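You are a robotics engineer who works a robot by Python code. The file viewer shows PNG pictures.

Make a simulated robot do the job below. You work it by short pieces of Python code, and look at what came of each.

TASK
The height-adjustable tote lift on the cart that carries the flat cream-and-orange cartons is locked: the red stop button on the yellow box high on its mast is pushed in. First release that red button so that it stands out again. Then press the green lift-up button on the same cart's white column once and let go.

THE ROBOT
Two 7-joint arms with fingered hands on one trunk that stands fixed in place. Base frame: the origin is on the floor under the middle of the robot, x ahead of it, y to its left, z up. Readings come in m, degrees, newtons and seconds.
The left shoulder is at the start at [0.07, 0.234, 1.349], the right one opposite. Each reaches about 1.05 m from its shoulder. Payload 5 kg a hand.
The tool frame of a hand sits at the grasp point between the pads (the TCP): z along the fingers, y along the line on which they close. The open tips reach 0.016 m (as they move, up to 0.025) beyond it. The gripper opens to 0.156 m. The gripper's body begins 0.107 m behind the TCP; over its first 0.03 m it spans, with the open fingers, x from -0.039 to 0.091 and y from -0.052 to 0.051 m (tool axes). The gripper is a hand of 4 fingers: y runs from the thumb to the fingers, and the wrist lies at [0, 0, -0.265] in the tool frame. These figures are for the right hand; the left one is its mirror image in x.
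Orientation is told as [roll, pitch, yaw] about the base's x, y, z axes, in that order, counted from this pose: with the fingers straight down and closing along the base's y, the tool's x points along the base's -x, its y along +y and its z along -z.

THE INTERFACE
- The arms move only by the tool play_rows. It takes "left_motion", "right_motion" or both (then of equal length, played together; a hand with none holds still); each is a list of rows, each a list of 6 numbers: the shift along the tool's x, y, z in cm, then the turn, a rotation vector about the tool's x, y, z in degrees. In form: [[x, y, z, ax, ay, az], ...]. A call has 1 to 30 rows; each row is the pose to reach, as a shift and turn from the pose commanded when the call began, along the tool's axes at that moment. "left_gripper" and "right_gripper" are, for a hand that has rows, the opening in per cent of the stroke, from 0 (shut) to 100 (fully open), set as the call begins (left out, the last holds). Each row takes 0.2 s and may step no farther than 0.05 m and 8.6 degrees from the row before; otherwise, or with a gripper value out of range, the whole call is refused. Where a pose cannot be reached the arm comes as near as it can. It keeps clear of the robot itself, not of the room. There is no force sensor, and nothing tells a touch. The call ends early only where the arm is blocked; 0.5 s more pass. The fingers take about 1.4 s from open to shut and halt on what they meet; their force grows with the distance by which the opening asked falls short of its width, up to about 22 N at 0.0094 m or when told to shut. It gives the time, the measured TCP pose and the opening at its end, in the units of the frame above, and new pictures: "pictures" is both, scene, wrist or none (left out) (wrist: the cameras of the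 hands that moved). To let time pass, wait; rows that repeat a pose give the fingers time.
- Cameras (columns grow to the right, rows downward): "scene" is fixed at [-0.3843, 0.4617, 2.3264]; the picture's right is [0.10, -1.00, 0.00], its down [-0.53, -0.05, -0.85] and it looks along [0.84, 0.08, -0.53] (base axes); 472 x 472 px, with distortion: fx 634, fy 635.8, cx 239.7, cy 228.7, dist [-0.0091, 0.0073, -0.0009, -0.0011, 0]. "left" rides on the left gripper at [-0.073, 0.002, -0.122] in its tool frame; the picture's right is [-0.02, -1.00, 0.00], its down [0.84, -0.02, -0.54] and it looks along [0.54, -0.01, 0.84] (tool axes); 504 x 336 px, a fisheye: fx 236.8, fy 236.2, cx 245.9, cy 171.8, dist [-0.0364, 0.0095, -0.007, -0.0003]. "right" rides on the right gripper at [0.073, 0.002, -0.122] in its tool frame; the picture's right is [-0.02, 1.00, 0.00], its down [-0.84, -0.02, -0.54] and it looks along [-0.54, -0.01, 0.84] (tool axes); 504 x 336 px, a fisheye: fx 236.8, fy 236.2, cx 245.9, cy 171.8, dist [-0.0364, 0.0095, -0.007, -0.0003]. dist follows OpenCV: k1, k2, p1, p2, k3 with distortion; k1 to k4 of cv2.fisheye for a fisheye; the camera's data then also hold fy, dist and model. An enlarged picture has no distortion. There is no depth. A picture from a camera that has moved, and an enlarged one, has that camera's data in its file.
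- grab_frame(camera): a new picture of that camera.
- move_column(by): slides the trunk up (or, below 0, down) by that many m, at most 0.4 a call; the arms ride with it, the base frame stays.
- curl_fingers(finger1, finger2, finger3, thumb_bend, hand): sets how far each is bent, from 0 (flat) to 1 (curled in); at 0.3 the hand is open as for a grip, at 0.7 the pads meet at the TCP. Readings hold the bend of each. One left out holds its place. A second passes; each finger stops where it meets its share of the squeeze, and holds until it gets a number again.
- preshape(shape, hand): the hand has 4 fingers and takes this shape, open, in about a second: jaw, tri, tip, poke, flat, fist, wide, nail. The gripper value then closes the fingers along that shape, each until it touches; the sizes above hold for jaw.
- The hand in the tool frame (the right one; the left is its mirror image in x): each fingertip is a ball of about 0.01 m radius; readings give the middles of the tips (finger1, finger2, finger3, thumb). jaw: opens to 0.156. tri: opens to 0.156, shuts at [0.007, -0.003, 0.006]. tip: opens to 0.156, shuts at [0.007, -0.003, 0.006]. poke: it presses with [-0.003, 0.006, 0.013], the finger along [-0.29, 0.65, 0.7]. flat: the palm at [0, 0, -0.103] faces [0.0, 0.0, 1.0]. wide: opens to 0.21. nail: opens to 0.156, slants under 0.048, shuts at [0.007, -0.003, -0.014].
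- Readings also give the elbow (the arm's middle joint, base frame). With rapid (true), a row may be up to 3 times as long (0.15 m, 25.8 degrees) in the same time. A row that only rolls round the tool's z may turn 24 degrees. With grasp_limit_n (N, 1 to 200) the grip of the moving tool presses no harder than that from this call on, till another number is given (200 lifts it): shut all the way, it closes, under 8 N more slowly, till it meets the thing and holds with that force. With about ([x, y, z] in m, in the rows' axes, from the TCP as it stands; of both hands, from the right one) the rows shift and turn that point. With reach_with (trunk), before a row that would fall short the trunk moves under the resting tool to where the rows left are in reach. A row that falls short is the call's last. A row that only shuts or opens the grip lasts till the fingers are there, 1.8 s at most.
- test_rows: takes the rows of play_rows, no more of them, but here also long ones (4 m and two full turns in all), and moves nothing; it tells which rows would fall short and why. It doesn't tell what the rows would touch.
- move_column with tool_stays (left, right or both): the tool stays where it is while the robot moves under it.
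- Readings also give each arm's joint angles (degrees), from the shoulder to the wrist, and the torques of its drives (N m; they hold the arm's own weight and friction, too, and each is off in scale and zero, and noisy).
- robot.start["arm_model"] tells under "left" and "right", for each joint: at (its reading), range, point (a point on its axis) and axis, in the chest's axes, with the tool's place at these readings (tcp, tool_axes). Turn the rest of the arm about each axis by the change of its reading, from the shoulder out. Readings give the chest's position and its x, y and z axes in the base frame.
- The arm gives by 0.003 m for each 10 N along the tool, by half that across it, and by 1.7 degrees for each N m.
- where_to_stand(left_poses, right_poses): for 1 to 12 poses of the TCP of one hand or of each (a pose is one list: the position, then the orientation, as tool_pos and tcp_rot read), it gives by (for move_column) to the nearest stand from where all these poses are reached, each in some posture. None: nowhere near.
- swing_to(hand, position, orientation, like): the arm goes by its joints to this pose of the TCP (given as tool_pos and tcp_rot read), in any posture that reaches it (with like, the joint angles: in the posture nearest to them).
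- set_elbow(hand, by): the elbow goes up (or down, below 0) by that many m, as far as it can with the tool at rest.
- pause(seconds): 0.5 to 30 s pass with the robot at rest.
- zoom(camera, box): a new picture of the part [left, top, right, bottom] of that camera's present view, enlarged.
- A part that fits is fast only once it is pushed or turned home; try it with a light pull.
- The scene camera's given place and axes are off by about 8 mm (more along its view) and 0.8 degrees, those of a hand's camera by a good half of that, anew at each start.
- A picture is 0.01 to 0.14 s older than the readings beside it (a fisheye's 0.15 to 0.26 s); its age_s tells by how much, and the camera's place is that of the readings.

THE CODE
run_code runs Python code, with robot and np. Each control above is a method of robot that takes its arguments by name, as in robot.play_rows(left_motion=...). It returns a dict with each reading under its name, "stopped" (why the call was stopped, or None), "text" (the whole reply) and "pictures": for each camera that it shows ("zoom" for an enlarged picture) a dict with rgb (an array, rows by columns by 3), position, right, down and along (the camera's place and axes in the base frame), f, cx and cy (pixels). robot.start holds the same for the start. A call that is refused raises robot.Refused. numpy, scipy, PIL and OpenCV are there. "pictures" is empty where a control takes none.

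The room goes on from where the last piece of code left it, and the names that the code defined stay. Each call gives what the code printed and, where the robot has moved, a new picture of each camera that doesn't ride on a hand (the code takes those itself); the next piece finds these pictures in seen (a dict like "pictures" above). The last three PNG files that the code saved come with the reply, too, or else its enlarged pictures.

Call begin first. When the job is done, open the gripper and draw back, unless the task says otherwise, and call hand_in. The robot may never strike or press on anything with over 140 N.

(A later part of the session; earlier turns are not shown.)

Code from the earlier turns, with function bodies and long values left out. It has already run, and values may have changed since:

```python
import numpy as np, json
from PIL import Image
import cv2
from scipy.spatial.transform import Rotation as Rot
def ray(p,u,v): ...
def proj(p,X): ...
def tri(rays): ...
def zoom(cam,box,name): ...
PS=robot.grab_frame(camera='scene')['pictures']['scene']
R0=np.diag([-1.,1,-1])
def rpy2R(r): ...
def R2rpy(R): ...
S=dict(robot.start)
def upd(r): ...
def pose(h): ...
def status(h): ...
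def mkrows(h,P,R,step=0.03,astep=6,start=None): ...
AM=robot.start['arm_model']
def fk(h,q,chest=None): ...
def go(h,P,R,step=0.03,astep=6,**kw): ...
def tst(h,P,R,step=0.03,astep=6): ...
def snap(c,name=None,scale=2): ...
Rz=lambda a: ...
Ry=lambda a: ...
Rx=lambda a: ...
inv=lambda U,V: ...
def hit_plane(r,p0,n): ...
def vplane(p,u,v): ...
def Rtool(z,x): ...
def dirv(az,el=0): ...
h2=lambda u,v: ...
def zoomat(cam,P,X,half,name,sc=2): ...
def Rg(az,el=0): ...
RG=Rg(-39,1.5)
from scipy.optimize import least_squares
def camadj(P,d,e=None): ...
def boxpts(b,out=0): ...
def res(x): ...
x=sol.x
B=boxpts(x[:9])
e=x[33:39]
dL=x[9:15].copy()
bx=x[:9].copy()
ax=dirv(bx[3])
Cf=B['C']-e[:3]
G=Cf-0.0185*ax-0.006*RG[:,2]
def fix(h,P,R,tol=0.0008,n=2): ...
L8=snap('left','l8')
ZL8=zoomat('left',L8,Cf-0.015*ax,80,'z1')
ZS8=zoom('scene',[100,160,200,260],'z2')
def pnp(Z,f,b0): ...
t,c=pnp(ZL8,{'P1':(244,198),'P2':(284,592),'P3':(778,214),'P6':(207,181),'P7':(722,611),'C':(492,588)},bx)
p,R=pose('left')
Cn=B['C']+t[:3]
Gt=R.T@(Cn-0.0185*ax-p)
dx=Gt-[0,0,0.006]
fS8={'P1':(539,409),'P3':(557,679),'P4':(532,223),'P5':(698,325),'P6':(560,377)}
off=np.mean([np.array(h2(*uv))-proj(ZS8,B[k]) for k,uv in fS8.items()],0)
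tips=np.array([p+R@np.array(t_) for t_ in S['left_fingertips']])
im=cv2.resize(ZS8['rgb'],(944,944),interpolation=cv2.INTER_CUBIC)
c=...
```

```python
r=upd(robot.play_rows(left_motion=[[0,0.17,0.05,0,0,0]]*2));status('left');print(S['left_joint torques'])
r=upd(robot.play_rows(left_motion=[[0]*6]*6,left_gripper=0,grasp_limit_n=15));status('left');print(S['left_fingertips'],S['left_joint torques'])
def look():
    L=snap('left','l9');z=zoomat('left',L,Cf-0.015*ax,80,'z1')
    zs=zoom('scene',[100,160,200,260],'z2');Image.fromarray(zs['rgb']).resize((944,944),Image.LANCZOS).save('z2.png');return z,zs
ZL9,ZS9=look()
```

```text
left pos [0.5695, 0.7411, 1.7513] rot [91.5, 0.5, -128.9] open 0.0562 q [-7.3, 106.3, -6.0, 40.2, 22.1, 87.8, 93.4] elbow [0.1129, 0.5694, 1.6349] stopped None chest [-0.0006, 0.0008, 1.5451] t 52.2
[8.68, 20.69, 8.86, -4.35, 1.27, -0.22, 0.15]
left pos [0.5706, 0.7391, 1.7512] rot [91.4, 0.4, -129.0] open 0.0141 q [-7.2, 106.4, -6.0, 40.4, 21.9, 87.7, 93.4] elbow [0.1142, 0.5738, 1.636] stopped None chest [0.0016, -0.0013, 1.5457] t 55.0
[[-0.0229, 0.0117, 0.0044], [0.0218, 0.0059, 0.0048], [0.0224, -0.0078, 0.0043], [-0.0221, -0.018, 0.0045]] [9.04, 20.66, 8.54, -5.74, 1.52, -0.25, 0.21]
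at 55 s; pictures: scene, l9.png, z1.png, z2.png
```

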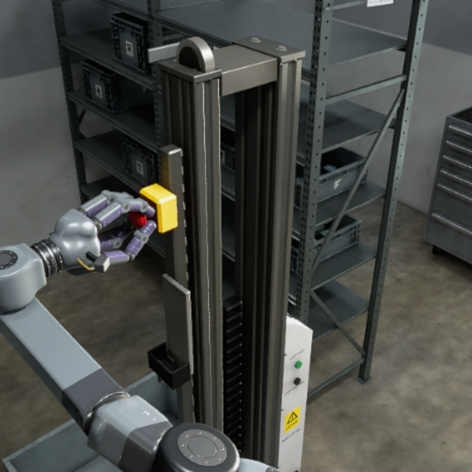

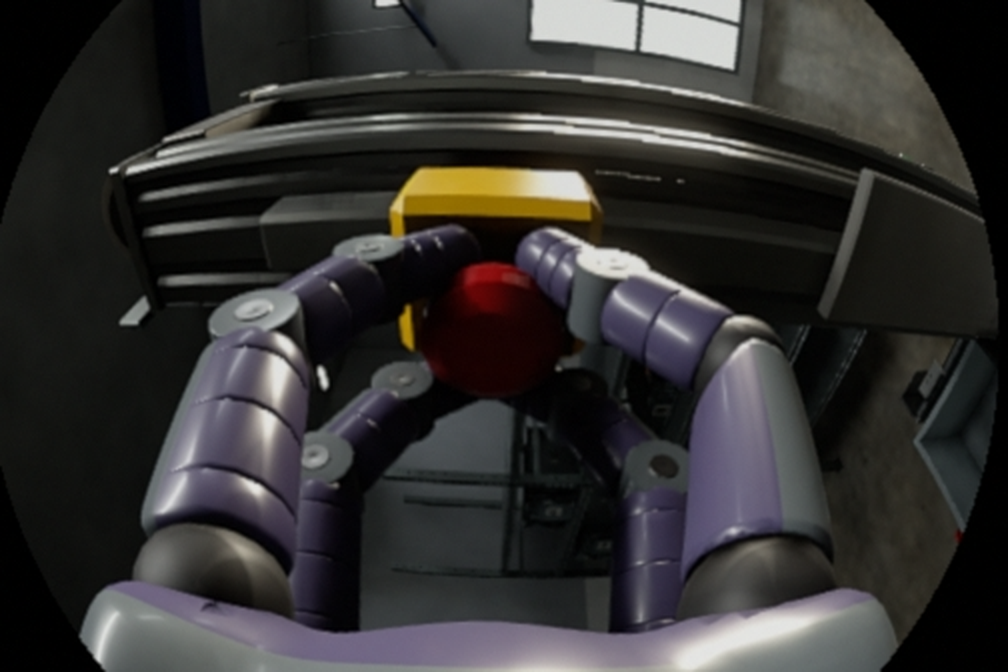

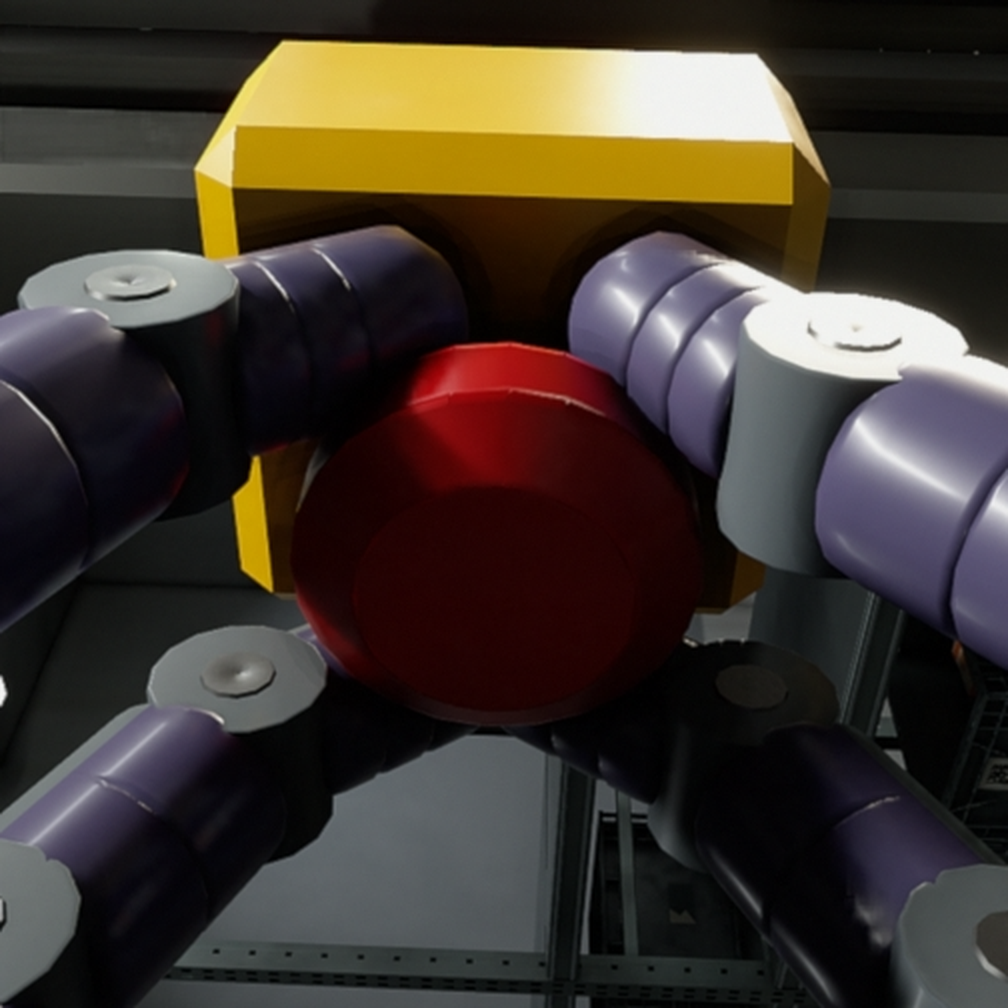

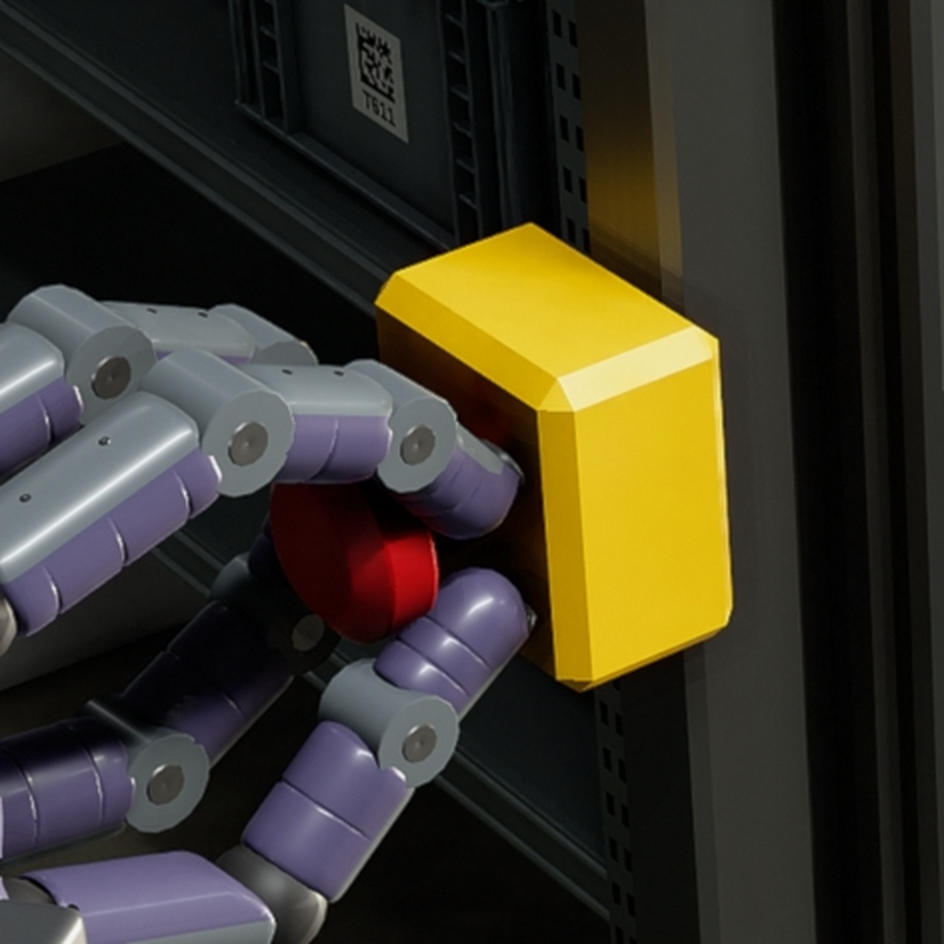

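```python
def force(h,tau0):
    q=S[h+'_joint angles'];P,R,pts,axs=fk(h,q)
    J=np.array([np.cross(axs[i],P-pts[i]) for i in range(7)])
    d=np.array(S[h+'_joint torques'])-tau0
    w=np.array([1,1,1,1,3,3,3.])
    return np.linalg.lstsq(J*w[:,None],d*w,rcond=None)[0]
def redbox(z):
    a=z['rgb'].astype(int);m=(a[...,0]>90)&(a[...,1]<0.35*a[...,0])&(a[...,2]<0.45*a[...,0])
    m=cv2.morphologyEx(m.astype(np.uint8),cv2.MORPH_OPEN,np.ones((3,3)))>0
    ys,xs=np.nonzero(m);sel=ys>280
    return xs[sel].max(),ys.max()
tau0=np.array(S['left_joint torques']);p0,Rp=pose('left');print(redbox(ZS9))
a_t=Rp.T@ax;print(a_t)
for i in range(4):
    upd(robot.play_rows(left_motion=[list(a_t*0.1)+[0,0,0],list(a_t*0.2)+[0,0,0]]))
    F=force('left',tau0);z=robot.zoom(camera='scene',box=[100,160,200,260])['pictures']['zoom']
    print(i,'moved',round((pose('left')[0]-p0)@ax,4),'F',F.round(1),'along',round(F@ax,1),S['left_opening'],redbox(z),S['stopped'])
    if abs(F@ax)>18:break
print(S['left_fingertips'])
ZL10,ZS10=look()
```

```text
(np.int64(218), np.int64(307))
[ 0.07185319  0.02386753 -0.99712961]
0 moved 0.0001 F [-3.   0.9 -1. ] along 2.8 0.0139 (np.int64(218), np.int64(307)) None
1 moved 0.0009 F [ 1.1  3.6 -0.5] along 1.7 0.009 (np.int64(201), np.int64(313)) None
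2 moved 0.0025 F [0.8 4.9 0.2] along 2.7 0.0052 (np.int64(201), np.int64(312)) None
3 moved 0.0025 F [-1.2  5.6 -0.4] along 4.7 0.0053 (np.int64(201), np.int64(312)) None
[[-0.0223, 0.0043, 0.0033], [0.022, 0.006, 0.0063], [0.0227, -0.0081, 0.0051], [-0.0236, -0.0108, 0.004]]
at 58 s; pictures: scene, l9.png, z1.png, z2.png
```

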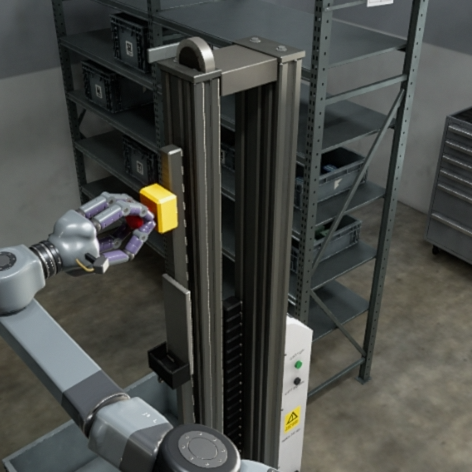

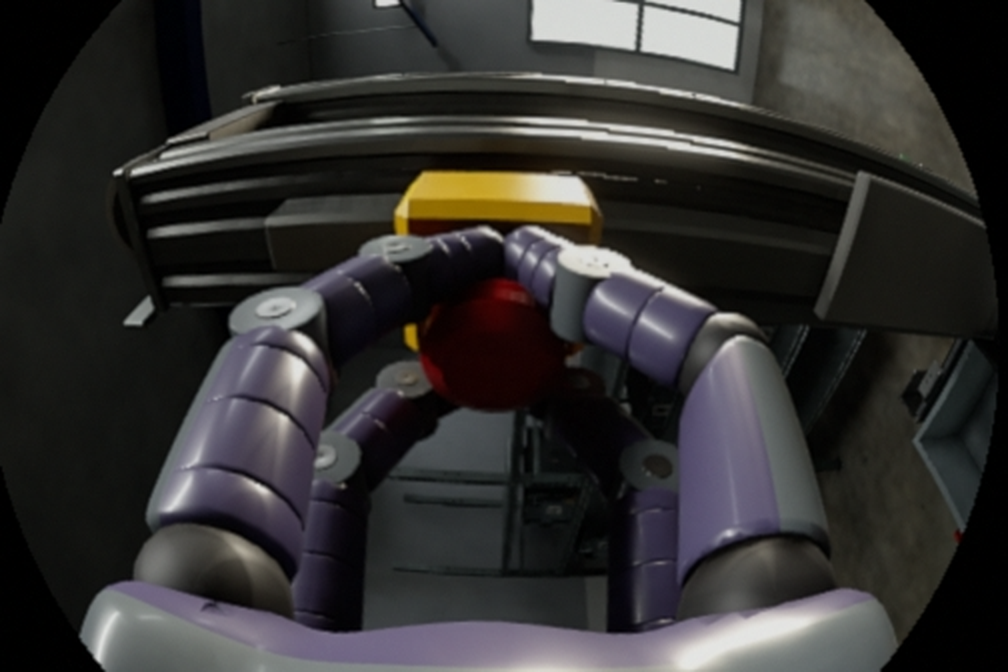

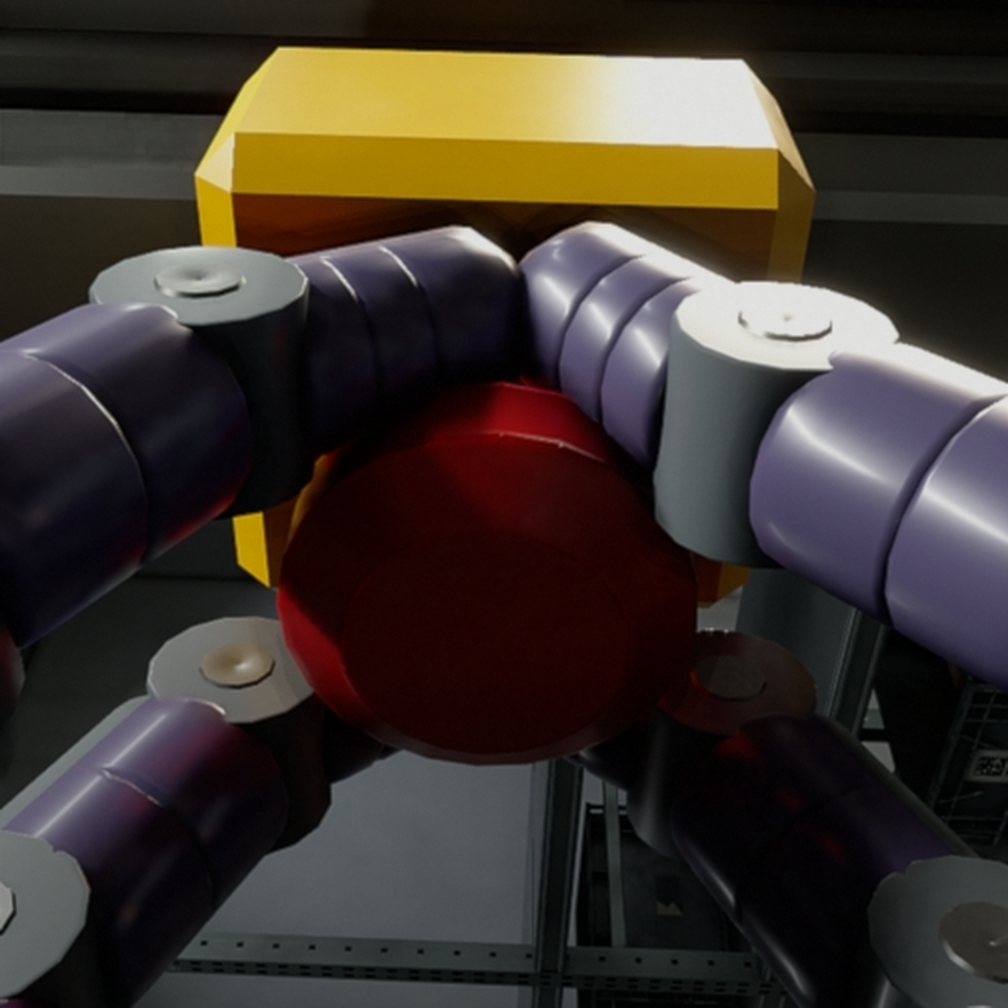

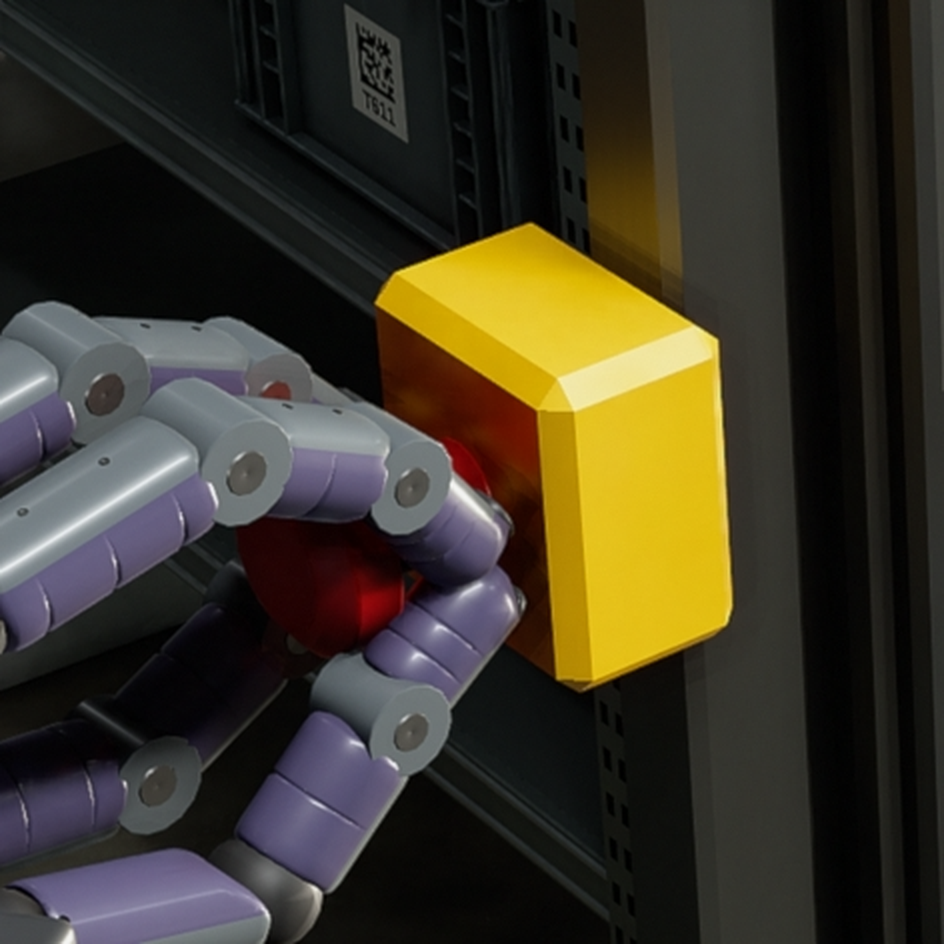

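```python
for i in range(3):
    upd(robot.play_rows(left_motion=[list(a_t*0.1)+[0,0,0],list(a_t*0.2)+[0,0,0],list(a_t*0.2)+[0,0,0]]))
    F=force('left',tau0);z=robot.zoom(camera='scene',box=[100,160,200,260])['pictures']['zoom']
    print(i,'moved',round((pose('left')[0]-p0)@ax,4),'F',F.round(1),'along',round(F@ax,1),S['left_opening'],redbox(z),S['stopped'])
    if abs(F@ax)>9:break
upd(robot.play_rows(left_motion=[[0]*6]*5,left_gripper=45));status('left');print(S['left_fingertips'])
ZL11,ZS11=look()
```

```text
0 moved 0.0027 F [-2.5  6.2 -0.5] along 6.1 0.0053 (np.int64(201), np.int64(312)) None
1 moved 0.0029 F [-2.5  7.9 -0.4] along 7.2 0.0053 (np.int64(197), np.int64(312)) None
2 moved 0.003 F [-4.3 10.1  0.2] along 10.0 0.0052 (np.int64(196), np.int64(312)) None
left pos [0.5583, 0.7479, 1.7515] rot [91.6, 0.3, -129.0] open 0.0714 q [-7.5, 106.1, -6.2, 38.5, 22.3, 89.5, 93.7] elbow [0.1123, 0.5728, 1.6348] stopped None chest [-0.0008, 0.0006, 1.5459] t 63.2
[[-0.0221, 0.045, 0.0057], [0.0219, 0.0448, 0.006], [0.0219, -0.0454, 0.0057], [-0.0222, -0.0445, 0.0063]]
at 63 s; pictures: scene, l9.png, z1.png, z2.png
```

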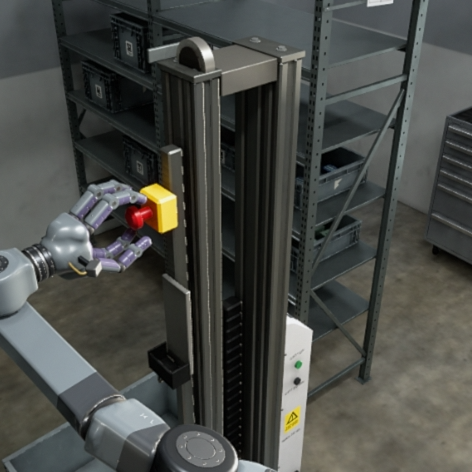

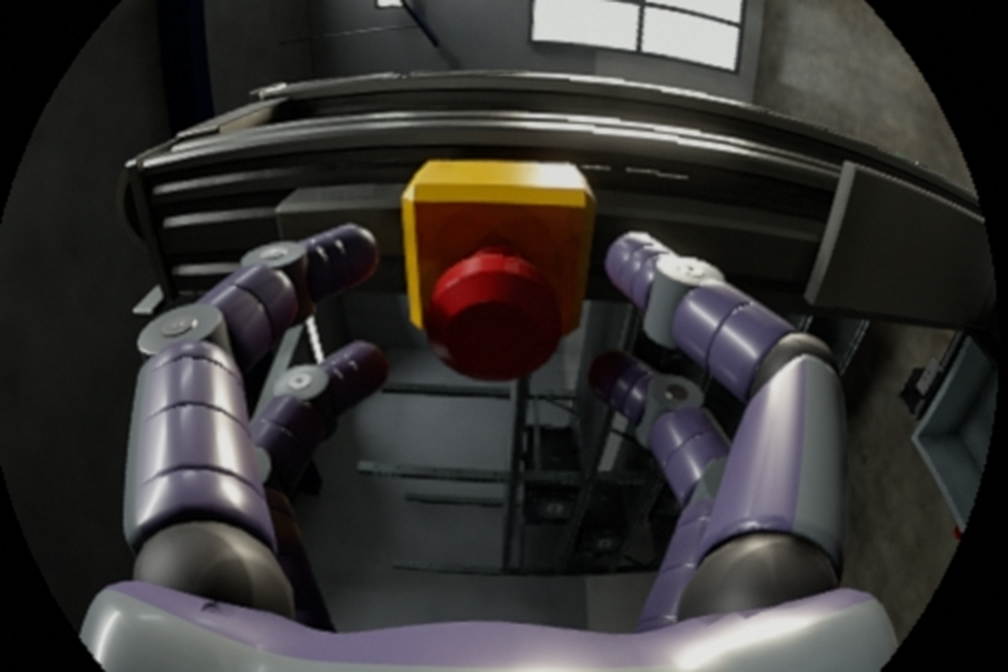

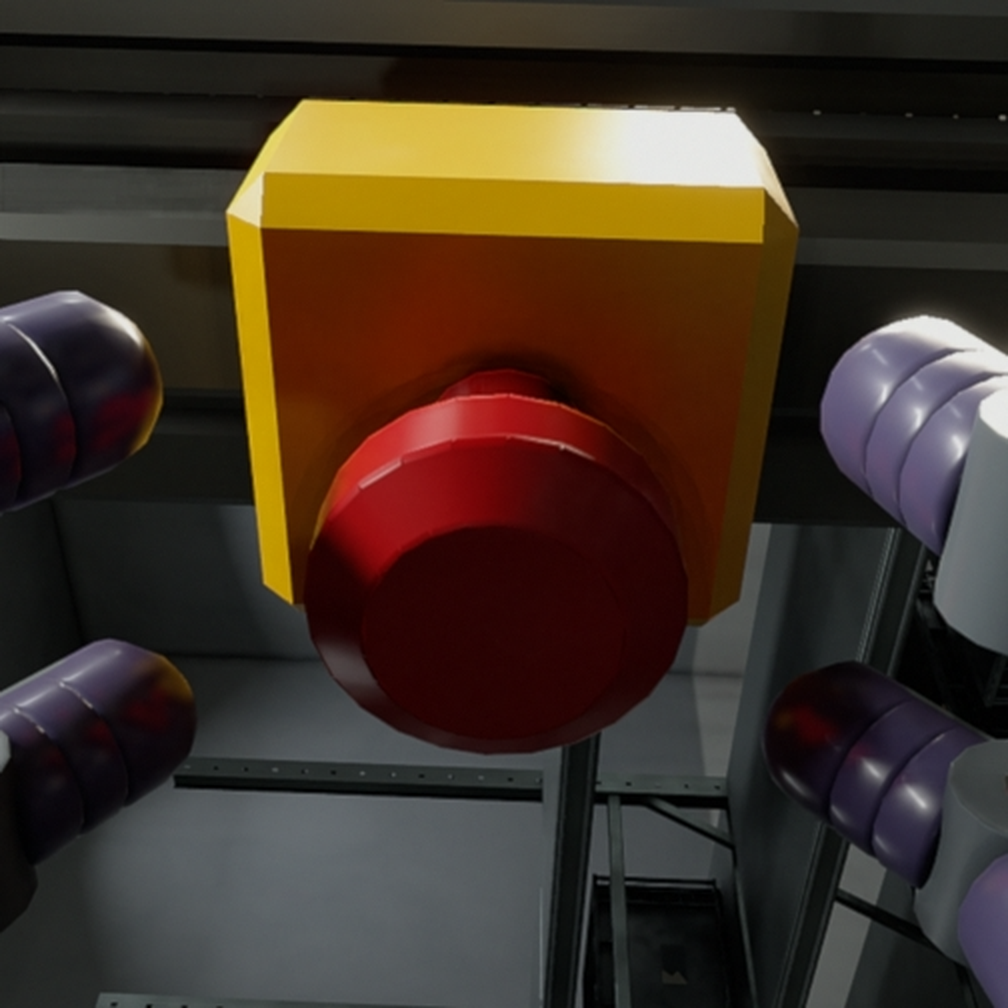

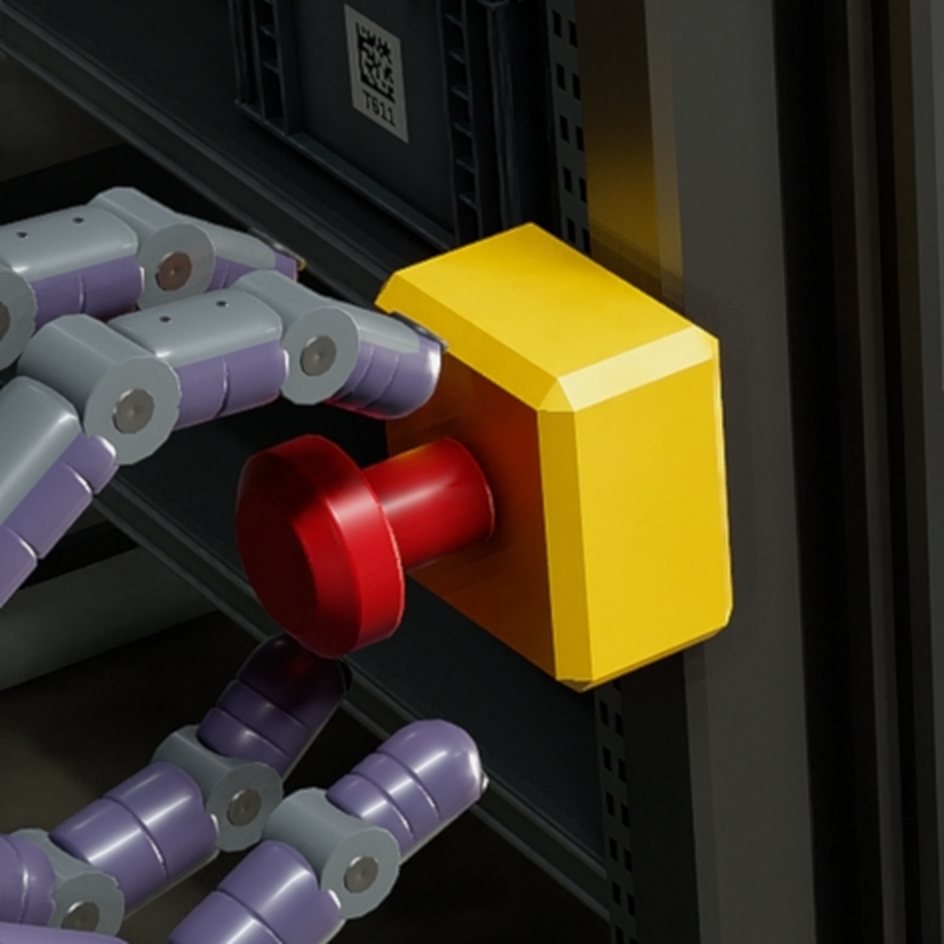

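```python
p,R=pose('left')
go('left',p-0.06*R[:,2],R,step=0.015)
go('left',[0.38,0.76,1.75],Rg(-10,0),step=0.025,astep=5)
r=upd(robot.preshape(shape='poke',hand='right'));print(S['right_fingertips'],S['right_bend'],S['right_opening'])
R2=snap('right','r2')
zs=zoom('scene',[100,160,200,260],'z2');print(redbox(zs))
```

```text
left pos [0.5103, 0.787, 1.7485] rot [91.7, 0.3, -129.0] open 0.0714 q [-21.9, 107.1, -4.8, 24.0, 33.8, 101.1, 93.9] elbow [0.136, 0.5714, 1.6291] stopped None chest [-0.0004, 0.0006, 1.5459] t 64.6
left pos [0.3807, 0.7588, 1.7534] rot [90.1, 0.0, -99.7] open 0.0714 q [-26.2, 61.3, 92.3, 79.2, -65.7, 78.8, 136.1] elbow [0.0064, 0.558, 1.4244] stopped None chest [0.0009, 0.0007, 1.5493] t 68.1
[[0.0219, 0.0104, -0.0388], [-0.0221, 0.0122, -0.0359], [-0.0211, -0.0121, -0.0353], [0.0012, 0.001, 0.0068]] [0.82, 0.8, 0.8, 0.31] 0.0
(np.int64(206), np.int64(318))
at 70 s; pictures: scene, r2.png, z2.png
```

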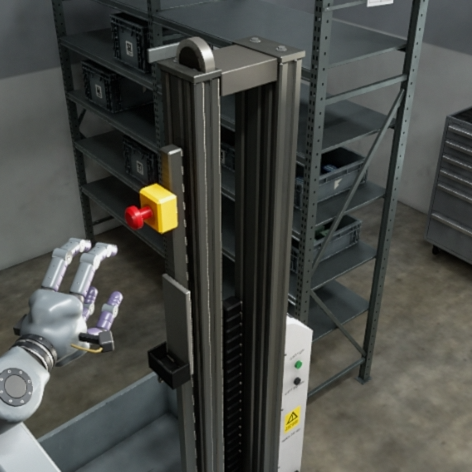

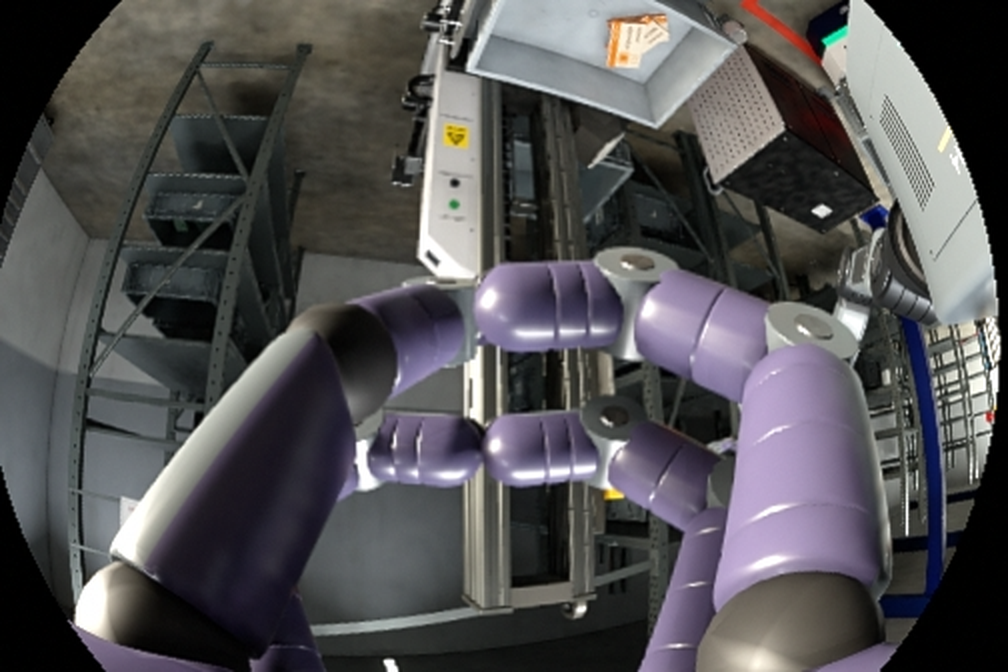

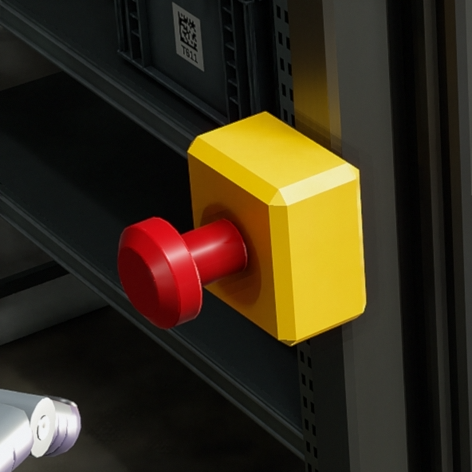

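```python
upd(robot.preshape(shape='jaw',hand='right'))
upd(robot.move_column(by=-0.25));status('left');status('right')
grn=np.array([0.839,0.43,1.155]);n_in=dirv(46.9)
def Rp_(az,el=0):return Rtool(dirv(az,el),dirv(az-90))
print(robot.where_to_stand(right_poses=[list(grn)+list(R2rpy(Rp_(46.9,-5))),list(grn-0.2*n_in)+list(R2rpy(Rp_(46.9,-5)))])['text'])
tst('right',grn-0.28*dirv(55,-10),Rp_(55,-10))
```

```text
left pos [0.3787, 0.758, 1.5028] rot [90.1, 0.2, -100.1] open 0.0714 q [-26.6, 61.5, 92.4, 79.0, -65.4, 78.7, 136.0] elbow [0.0059, 0.5572, 1.1792] stopped None chest [-0.0002, -0.0001, 1.2997] t 74.3
right pos [0.4487, -0.2002, 1.4526] rot [0.0, -40.0, 65.0] open 0.1551 q [5.8, 107.7, 31.3, 108.1, -36.6, 83.0, 59.1] elbow [0.0855, -0.5643, 1.4238] stopped None chest [-0.0002, -0.0001, 1.2997] t 74.3
by: None
right hand would fall short: row 17, 18 (row 17: joint 1, 2 at its end (1 is at the shoulder); short by 0.005 m and 1.0 degrees; another posture of the arm reaches the last pose; with reach_with the robot looks for a place from which the rows are in reach)
right fingertips at the last pose, as now bent (base frame): [[0.693, 0.185, 1.116], [0.657, 0.211, 1.116], [0.674, 0.235, 1.287], [0.711, 0.21, 1.288]]
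at 74 s; pictures: scene
```

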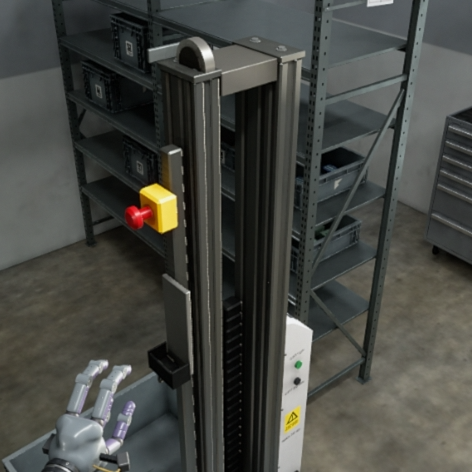

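```python
print('shelf leg',hit_plane(ray(PS,363,380),[0,0,0],np.array([0,0,1.])))
upd(robot.move_column(by=0.1))
print(robot.where_to_stand(left_poses=[list(grn)+list(R2rpy(Rg(46.9,-5))),list(grn-0.2*n_in)+list(R2rpy(Rg(46.9,-5)))])['text'])
W1=([0.48,0.45,1.42],Rg(5,-10));W2=(grn-0.25*dirv(35,-12),Rg(35,-12));print(W2[0])
tst('left',*W1)
```

```text
shelf leg [1.95931607 0.07089686 0.        ]
by: 0.0
[0.6386871  0.2897394  1.20697792]
left hand would fall short: row 13 (row 13: joint 4, 7 at its end (1 is at the shoulder); short by 0.009 m and 1.0 degrees; another posture of the arm reaches the last pose; with reach_with the robot looks for a place from which the rows are in reach)
left fingertips at the last pose, as now bent (base frame): [[0.496, 0.429, 1.463], [0.492, 0.473, 1.463], [0.476, 0.472, 1.375], [0.48, 0.428, 1.375]]
at 76 s; pictures: scene
```

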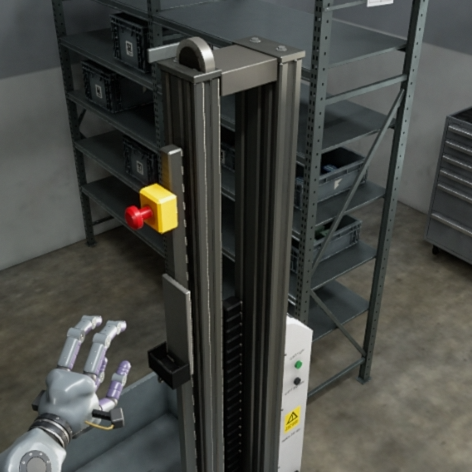

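```python
def ik(h,P,R,q0,chest=None,wreg=1e-4):
    lo,hi=np.array(AM[h]['range']).T
    def f(q):
        p,Rc,_,_=fk(h,q,chest);return np.r_[(p-P)*100,np.degrees(Rot.from_matrix(Rc.T@R).as_rotvec())*0.3,(q-q0)*wreg]
    s=least_squares(f,np.clip(q0,lo+1,hi-1),bounds=(lo,hi),max_nfev=60);return s.x,np.linalg.norm(s.fun[:6])
rng=np.random.default_rng(0);lo,hi=np.array(AM['left']['range']).T
Rt=lambda az,el:Rtool(dirv(az,el),[0,0,-1])
for name,Rq in [('camright',Rg(42,-8)),('camtop',Rt(42,-8))]:
    print(name);out=[]
    for i in range(14):
        q,er=ik('left',grn,Rq,rng.uniform(lo,hi))
        if er<0.05: out.append((q.round(),fk('left',q)[2][3].round(2),min((q-lo).min(),(hi-q).min()).round()))
    for o in sorted(out,key=lambda o:o[1][2]):print(o)
status('left')
```

```text
camright
(array([  23.,  -14.,   20.,   96.,  124.,   36., -148.]), array([0.23, 0.16, 1.09]), np.float64(9.0))
(array([ 26., -17.,  18.,  77., -85., -33.,  62.]), array([0.24, 0.14, 1.11]), np.float64(6.0))
(array([ 28., -23.,  26.,  77., -93., -27.,  62.]), array([0.25, 0.11, 1.12]), np.float64(0.0))
(array([  34.,   37.,  -30.,   92.,  152.,   71., -108.]), array([0.25, 0.43, 1.17]), np.float64(12.0))
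(array([ 35.,  37., -46.,  82., -34., -70.,  90.]), array([0.26, 0.43, 1.17]), np.float64(45.0))
(array([ 65.,  50., -92.,  85., -11., -78., 111.]), array([0.3 , 0.48, 1.29]), np.float64(37.0))
(array([ 102.,   41., -127.,   84., -164.,   77.,  -63.]), array([0.35, 0.44, 1.44]), np.float64(0.0))
(array([ 102.,   41., -127.,   84., -164.,   77.,  -63.]), array([0.35, 0.44, 1.44]), np.float64(0.0))
camtop
(array([ 21.,   6.,   3.,  95., 131.,  51., -43.]), array([0.23, 0.27, 1.08]), np.float64(29.0))
(array([ 22.,  -7.,  13.,  95., 126.,  42., -52.]), array([0.23, 0.2 , 1.09]), np.float64(16.0))
(array([ 27., -19.,  21.,  77., -88., -31., 152.]), array([0.25, 0.13, 1.11]), np.float64(4.0))
(array([ 27.,  27., -30.,  80., -44., -64., 172.]), array([0.24, 0.38, 1.13]), np.float64(0.0))
(array([ 27.,  27., -30.,  80., -44., -64., 172.]), array([0.24, 0.38, 1.13]), np.float64(0.0))
(array([  44.,   44.,  -61.,   83.,  -25.,  -74., -172.]), array([0.27, 0.46, 1.21]), np.float64(0.0))
(array([ 102.,   41., -127.,   84., -164.,   77.,   27.]), array([0.35, 0.44, 1.44]), np.float64(0.0))
left pos [0.3801, 0.7585, 1.6024] rot [90.1, 0.2, -100.1] open 0.0714 q [-26.6, 61.4, 92.4, 79.1, -65.4, 78.7, 136.0] elbow [0.0069, 0.5577, 1.2732] stopped None chest [-0.001, 0.0001, 1.3984] t 76.0
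at 76 s; pictures: none, as the robot has not moved
```

```python
Wa=([0.40,0.52,1.42],Rtool(dirv(0,-55),[1,0,1]))
tst('left',*Wa)
Wb=([0.48,0.22,1.28],Rtool(dirv(0,-60),[1,0,1]))
rows=mkrows('left',*Wa)+mkrows('left',*Wb)[-1:]
print(robot.test_rows(left_motion=rows)['text'])
```

```text
every row is in reach
left fingertips at the last pose, as now bent (base frame): [[0.386, 0.475, 1.403], [0.422, 0.475, 1.428], [0.421, 0.565, 1.428], [0.385, 0.565, 1.402]]
every row is in reach
left fingertips at the last pose, as now bent (base frame): [[0.464, 0.175, 1.264], [0.503, 0.175, 1.286], [0.502, 0.265, 1.286], [0.464, 0.265, 1.264]]
at 76 s; pictures: scene
```

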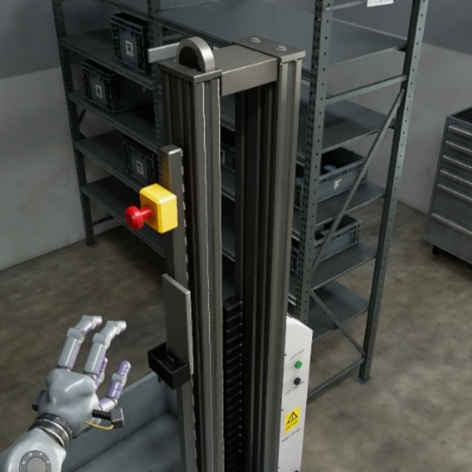

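```python
go('left',*Wa);go('left',*Wb)
_=snap('left','l1')
```

```text
left pos [0.401, 0.5192, 1.4205] rot [-0.1, 35.0, -179.7] open 0.0714 q [-40.2, 64.1, 92.2, 117.3, -88.7, 106.7, 91.7] elbow [-0.0122, 0.5639, 1.3054] stopped None chest [-0.0003, -0.0014, 1.3988] t 80.0
left pos [0.4775, 0.2205, 1.2807] rot [-0.2, 29.8, 179.7] open 0.0714 q [-47.5, 96.8, 70.4, 136.7, -94.2, 84.1, 143.2] elbow [0.1332, 0.5809, 1.4404] stopped None chest [-0.0003, -0.001, 1.3982] t 83.6
at 84 s; pictures: scene, l1.png
```

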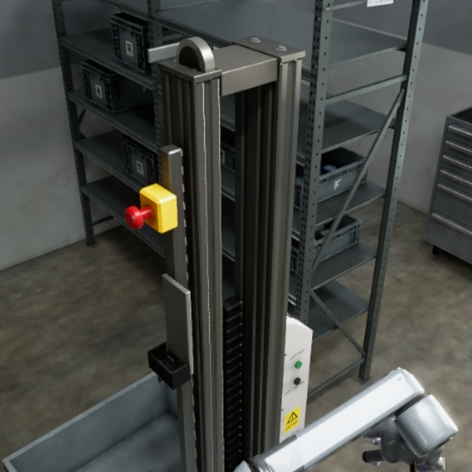

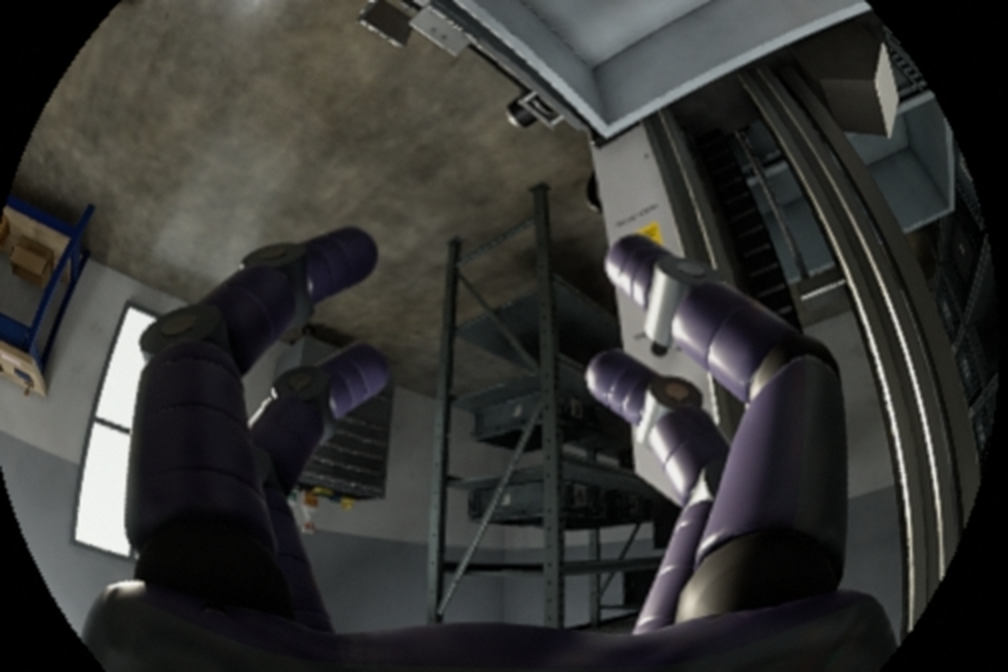

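```python
Wr=([0.72,-0.25,1.30],Rz(60)@Ry(-50)@R0)
tst('right',*Wr)
V1=(np.array([0.64,0.25,1.20]),Rt(35,-8))
q0=np.array(S['left_joint angles'])
for seed in [[21,6,3,95,131,51,-43],[0,40,10,110,150,80,-20],[10,30,-20,100,-30,-70,160],[-20,60,60,120,-160,80,30]]:
    q1,er=ik('left',*V1,np.array(seed,float),wreg=1e-3);print(q1.round(),round(er,3),fk('left',q1)[2][3].round(2))
    print(np.array([fk('left',q0+(q1-q0)*s)[0] for s in np.linspace(0,1,7)]).round(2).tolist())
print(robot.test_rows(left_motion=mkrows('left',*V1))['text'])
```

```text
every row is in reach
right fingertips at the last pose, as now bent (base frame): [[0.64, -0.214, 1.28], [0.654, -0.19, 1.313], [0.805, -0.276, 1.313], [0.791, -0.301, 1.279]]
[ -6.   4. -15. 135. 125.  67. -48.] 0.0 [0.07 0.25 1.05]
[[0.48, 0.22, 1.28], [0.35, 0.15, 1.29], [0.3, 0.14, 1.44], [0.31, 0.27, 1.57], [0.4, 0.46, 1.52], [0.53, 0.48, 1.33], [0.64, 0.25, 1.2]]
[  7.  28. -25. 134. 136.  86. -34.] 0.0 [0.14 0.39 1.09]
[[0.48, 0.22, 1.28], [0.33, 0.15, 1.29], [0.26, 0.13, 1.44], [0.28, 0.25, 1.58], [0.39, 0.43, 1.56], [0.55, 0.46, 1.38], [0.64, 0.25, 1.2]]
[  6.  25. -37. 119. -55. -83. 161.] 0.0 [0.13 0.36 1.08]
[[0.48, 0.22, 1.28], [0.53, 0.18, 1.29], [0.58, 0.18, 1.35], [0.63, 0.23, 1.4], [0.66, 0.31, 1.38], [0.67, 0.32, 1.3], [0.64, 0.25, 1.2]]
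[ -66.  142.   51.  124. -157.  106.   34.] 0.001 [0.35 0.43 1.5 ]
[[0.48, 0.22, 1.28], [0.51, 0.25, 1.25], [0.53, 0.27, 1.23], [0.56, 0.28, 1.21], [0.59, 0.28, 1.2], [0.62, 0.27, 1.2], [0.64, 0.25, 1.2]]
every row is in reach
left fingertips at the last pose, as now bent (base frame): [[0.622, 0.291, 1.22], [0.617, 0.288, 1.177], [0.668, 0.214, 1.177], [0.673, 0.218, 1.221]]
at 84 s; pictures: scene
```

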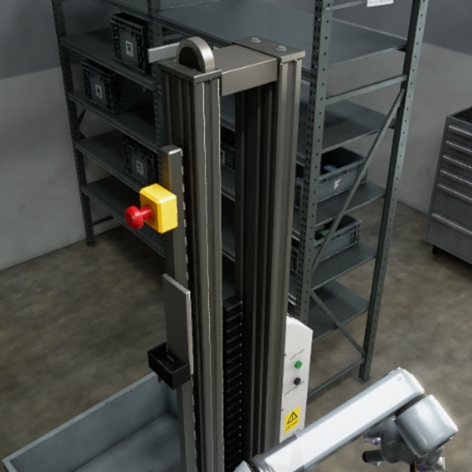

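```python
go('right',*Wr)
V1=(np.array([0.64,0.25,1.20]),Rg(35,-8))
q1,er=ik('left',*V1,np.array([6,30,-37,119,-55,-83,70.]),wreg=1e-3);print(q1.round(),er)
print(np.array([fk('left',q0+(q1-q0)*s)[0] for s in np.linspace(0,1,7)]).round(2).tolist())
upd(robot.swing_to(hand='left',position=list(V1[0]),orientation=list(R2rpy(V1[1])),like=list(q1)));status('left')
upd(robot.pause(seconds=0.5))
G1=snap('left','l1');ZG1=zoomat('left',G1,grn,55,'z1')
R3=snap('right','r3')
```

```text
right pos [0.7194, -0.2516, 1.3017] rot [0.0, -49.9, 60.3] open 0.1551 q [-40.9, 117.9, 29.1, 89.4, -20.0, 48.7, 18.4] elbow [0.2103, -0.5355, 1.5147] stopped None chest [-0.0007, -0.0006, 1.3982] t 86.8
[  7.  26. -38. 119. -54. -84.  72.] 1.7587267714687048e-05
[[0.48, 0.22, 1.28], [0.53, 0.18, 1.29], [0.58, 0.17, 1.35], [0.63, 0.23, 1.4], [0.66, 0.31, 1.38], [0.67, 0.32, 1.3], [0.64, 0.25, 1.2]]
left pos [0.6412, 0.2504, 1.2003] rot [82.0, -0.3, -55.0] open 0.0713 q [42.4, 50.8, -75.6, 122.9, -27.8, -103.8, 96.5] elbow [0.2412, 0.4869, 1.2214] stopped None chest [-0.0005, 0.0002, 1.3972] t 93.7
at 94 s; pictures: scene, l1.png, z1.png, r3.png
```

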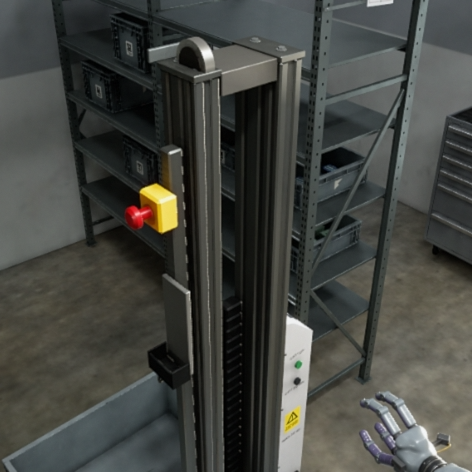

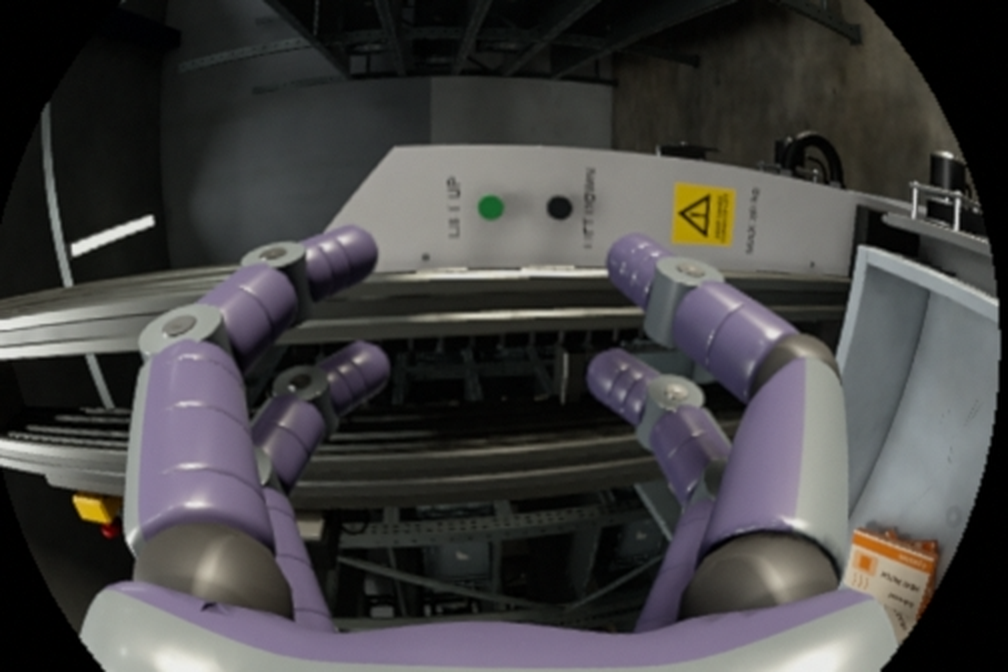

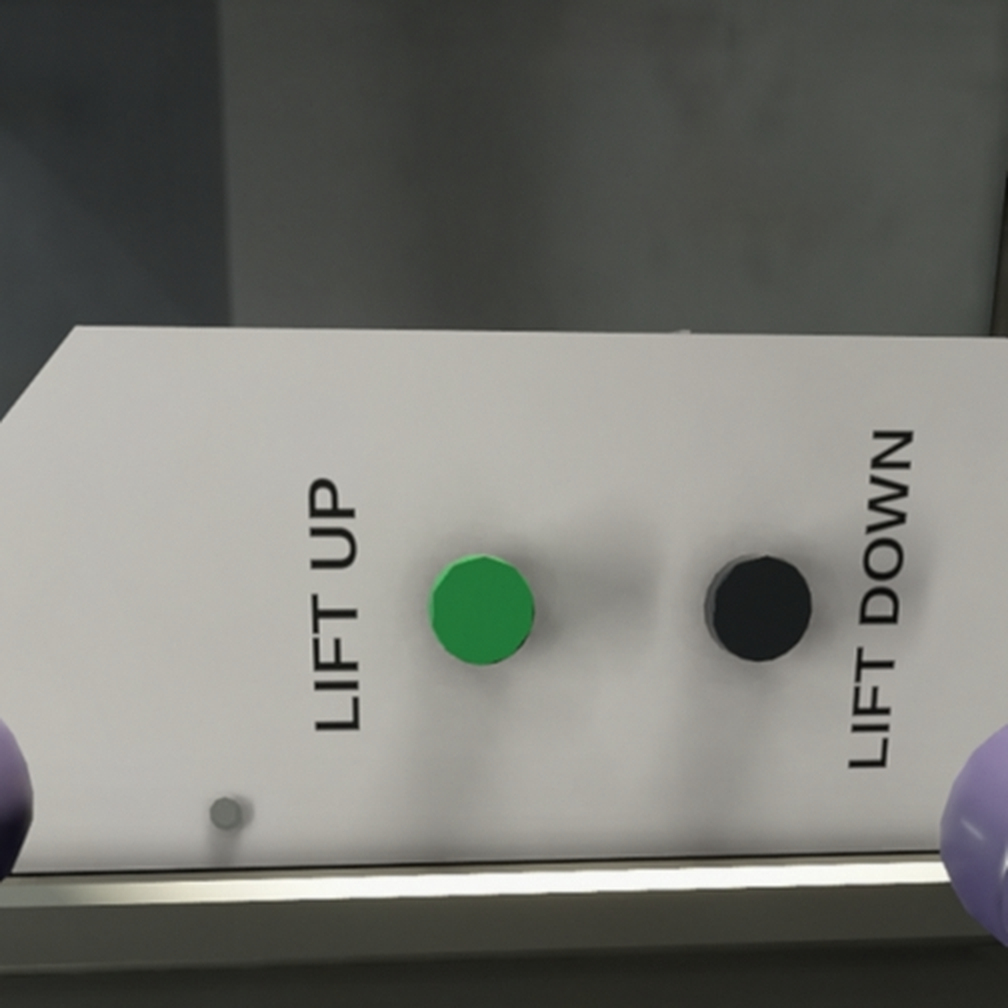

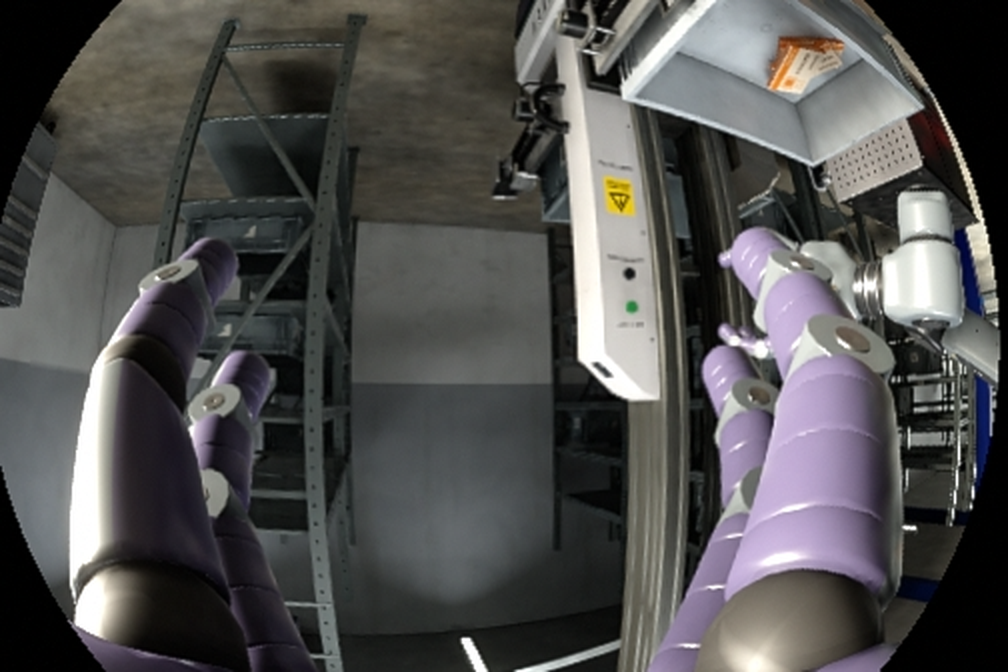

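```python
def greenc(z,frac=1):
    a=z['rgb'].astype(int);m=(a[...,1]>a[...,0]*1.6+10)&(a[...,1]>a[...,2]*1.2+5)
    n,l,st,c=cv2.connectedComponentsWithStats(m.astype(np.uint8));i=1+np.argmax(st[1:,4]);return c[i],st[i]
print(greenc(ZG1))
V2=(np.array([0.74,0.33,1.27]),Rg(42,-35))
tst('left',*V2);go('left',*V2,step=0.02,astep=4);upd(robot.pause(seconds=0.5))
G2=snap('left','l1');ZG2=zoomat('left',G2,grn-[0,0,0.02],60,'z1');print(greenc(ZG2))
V3=(grn-0.09*dirv(47,0)+[0,0,0.0],Rg(44,-5))
tst('left',*V3);go('left',*V3,step=0.02,astep=4);upd(robot.pause(seconds=0.5))
G3=snap('left','l2');ZG3=zoomat('left',G3,grn-[0,0,0.02],65,'z2');print(greenc(ZG3))
```

```text
(array([240.45113478, 304.68318666]), array([ 215,  279,   52,   53, 2159], dtype=int32))
every row is in reach
left fingertips at the last pose, as now bent (base frame): [[0.777, 0.333, 1.303], [0.747, 0.366, 1.303], [0.709, 0.332, 1.23], [0.738, 0.299, 1.229]]
left pos [0.7383, 0.3285, 1.2684] rot [54.8, 0.4, -47.8] open 0.0713 q [54.4, 45.6, -54.1, 111.2, 12.9, -105.1, 80.4] elbow [0.2974, 0.4645, 1.2621] stopped None chest [0.0008, 0.0, 1.3986] t 96.2
(array([191.12526767, 320.66880799]), array([ 162,  291,   58,   62, 2802], dtype=int32))
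every row is in reach
left fingertips at the last pose, as now bent (base frame): [[0.802, 0.356, 1.2], [0.771, 0.388, 1.2], [0.766, 0.382, 1.11], [0.796, 0.351, 1.11]]
left pos [0.7801, 0.3635, 1.1554] rot [85.1, -0.2, -46.3] open 0.0713 q [46.9, 45.7, -72.6, 93.2, -25.3, -89.0, 103.1] elbow [0.2724, 0.4614, 1.2213] stopped None chest [0.0008, 0.0001, 1.3984] t 98.8
(array([144.43964374, 310.65567557]), array([ 105,  269,   80,   84, 5277], dtype=int32))
at 99 s; pictures: scene, z1.png, l2.png, z2.png
```

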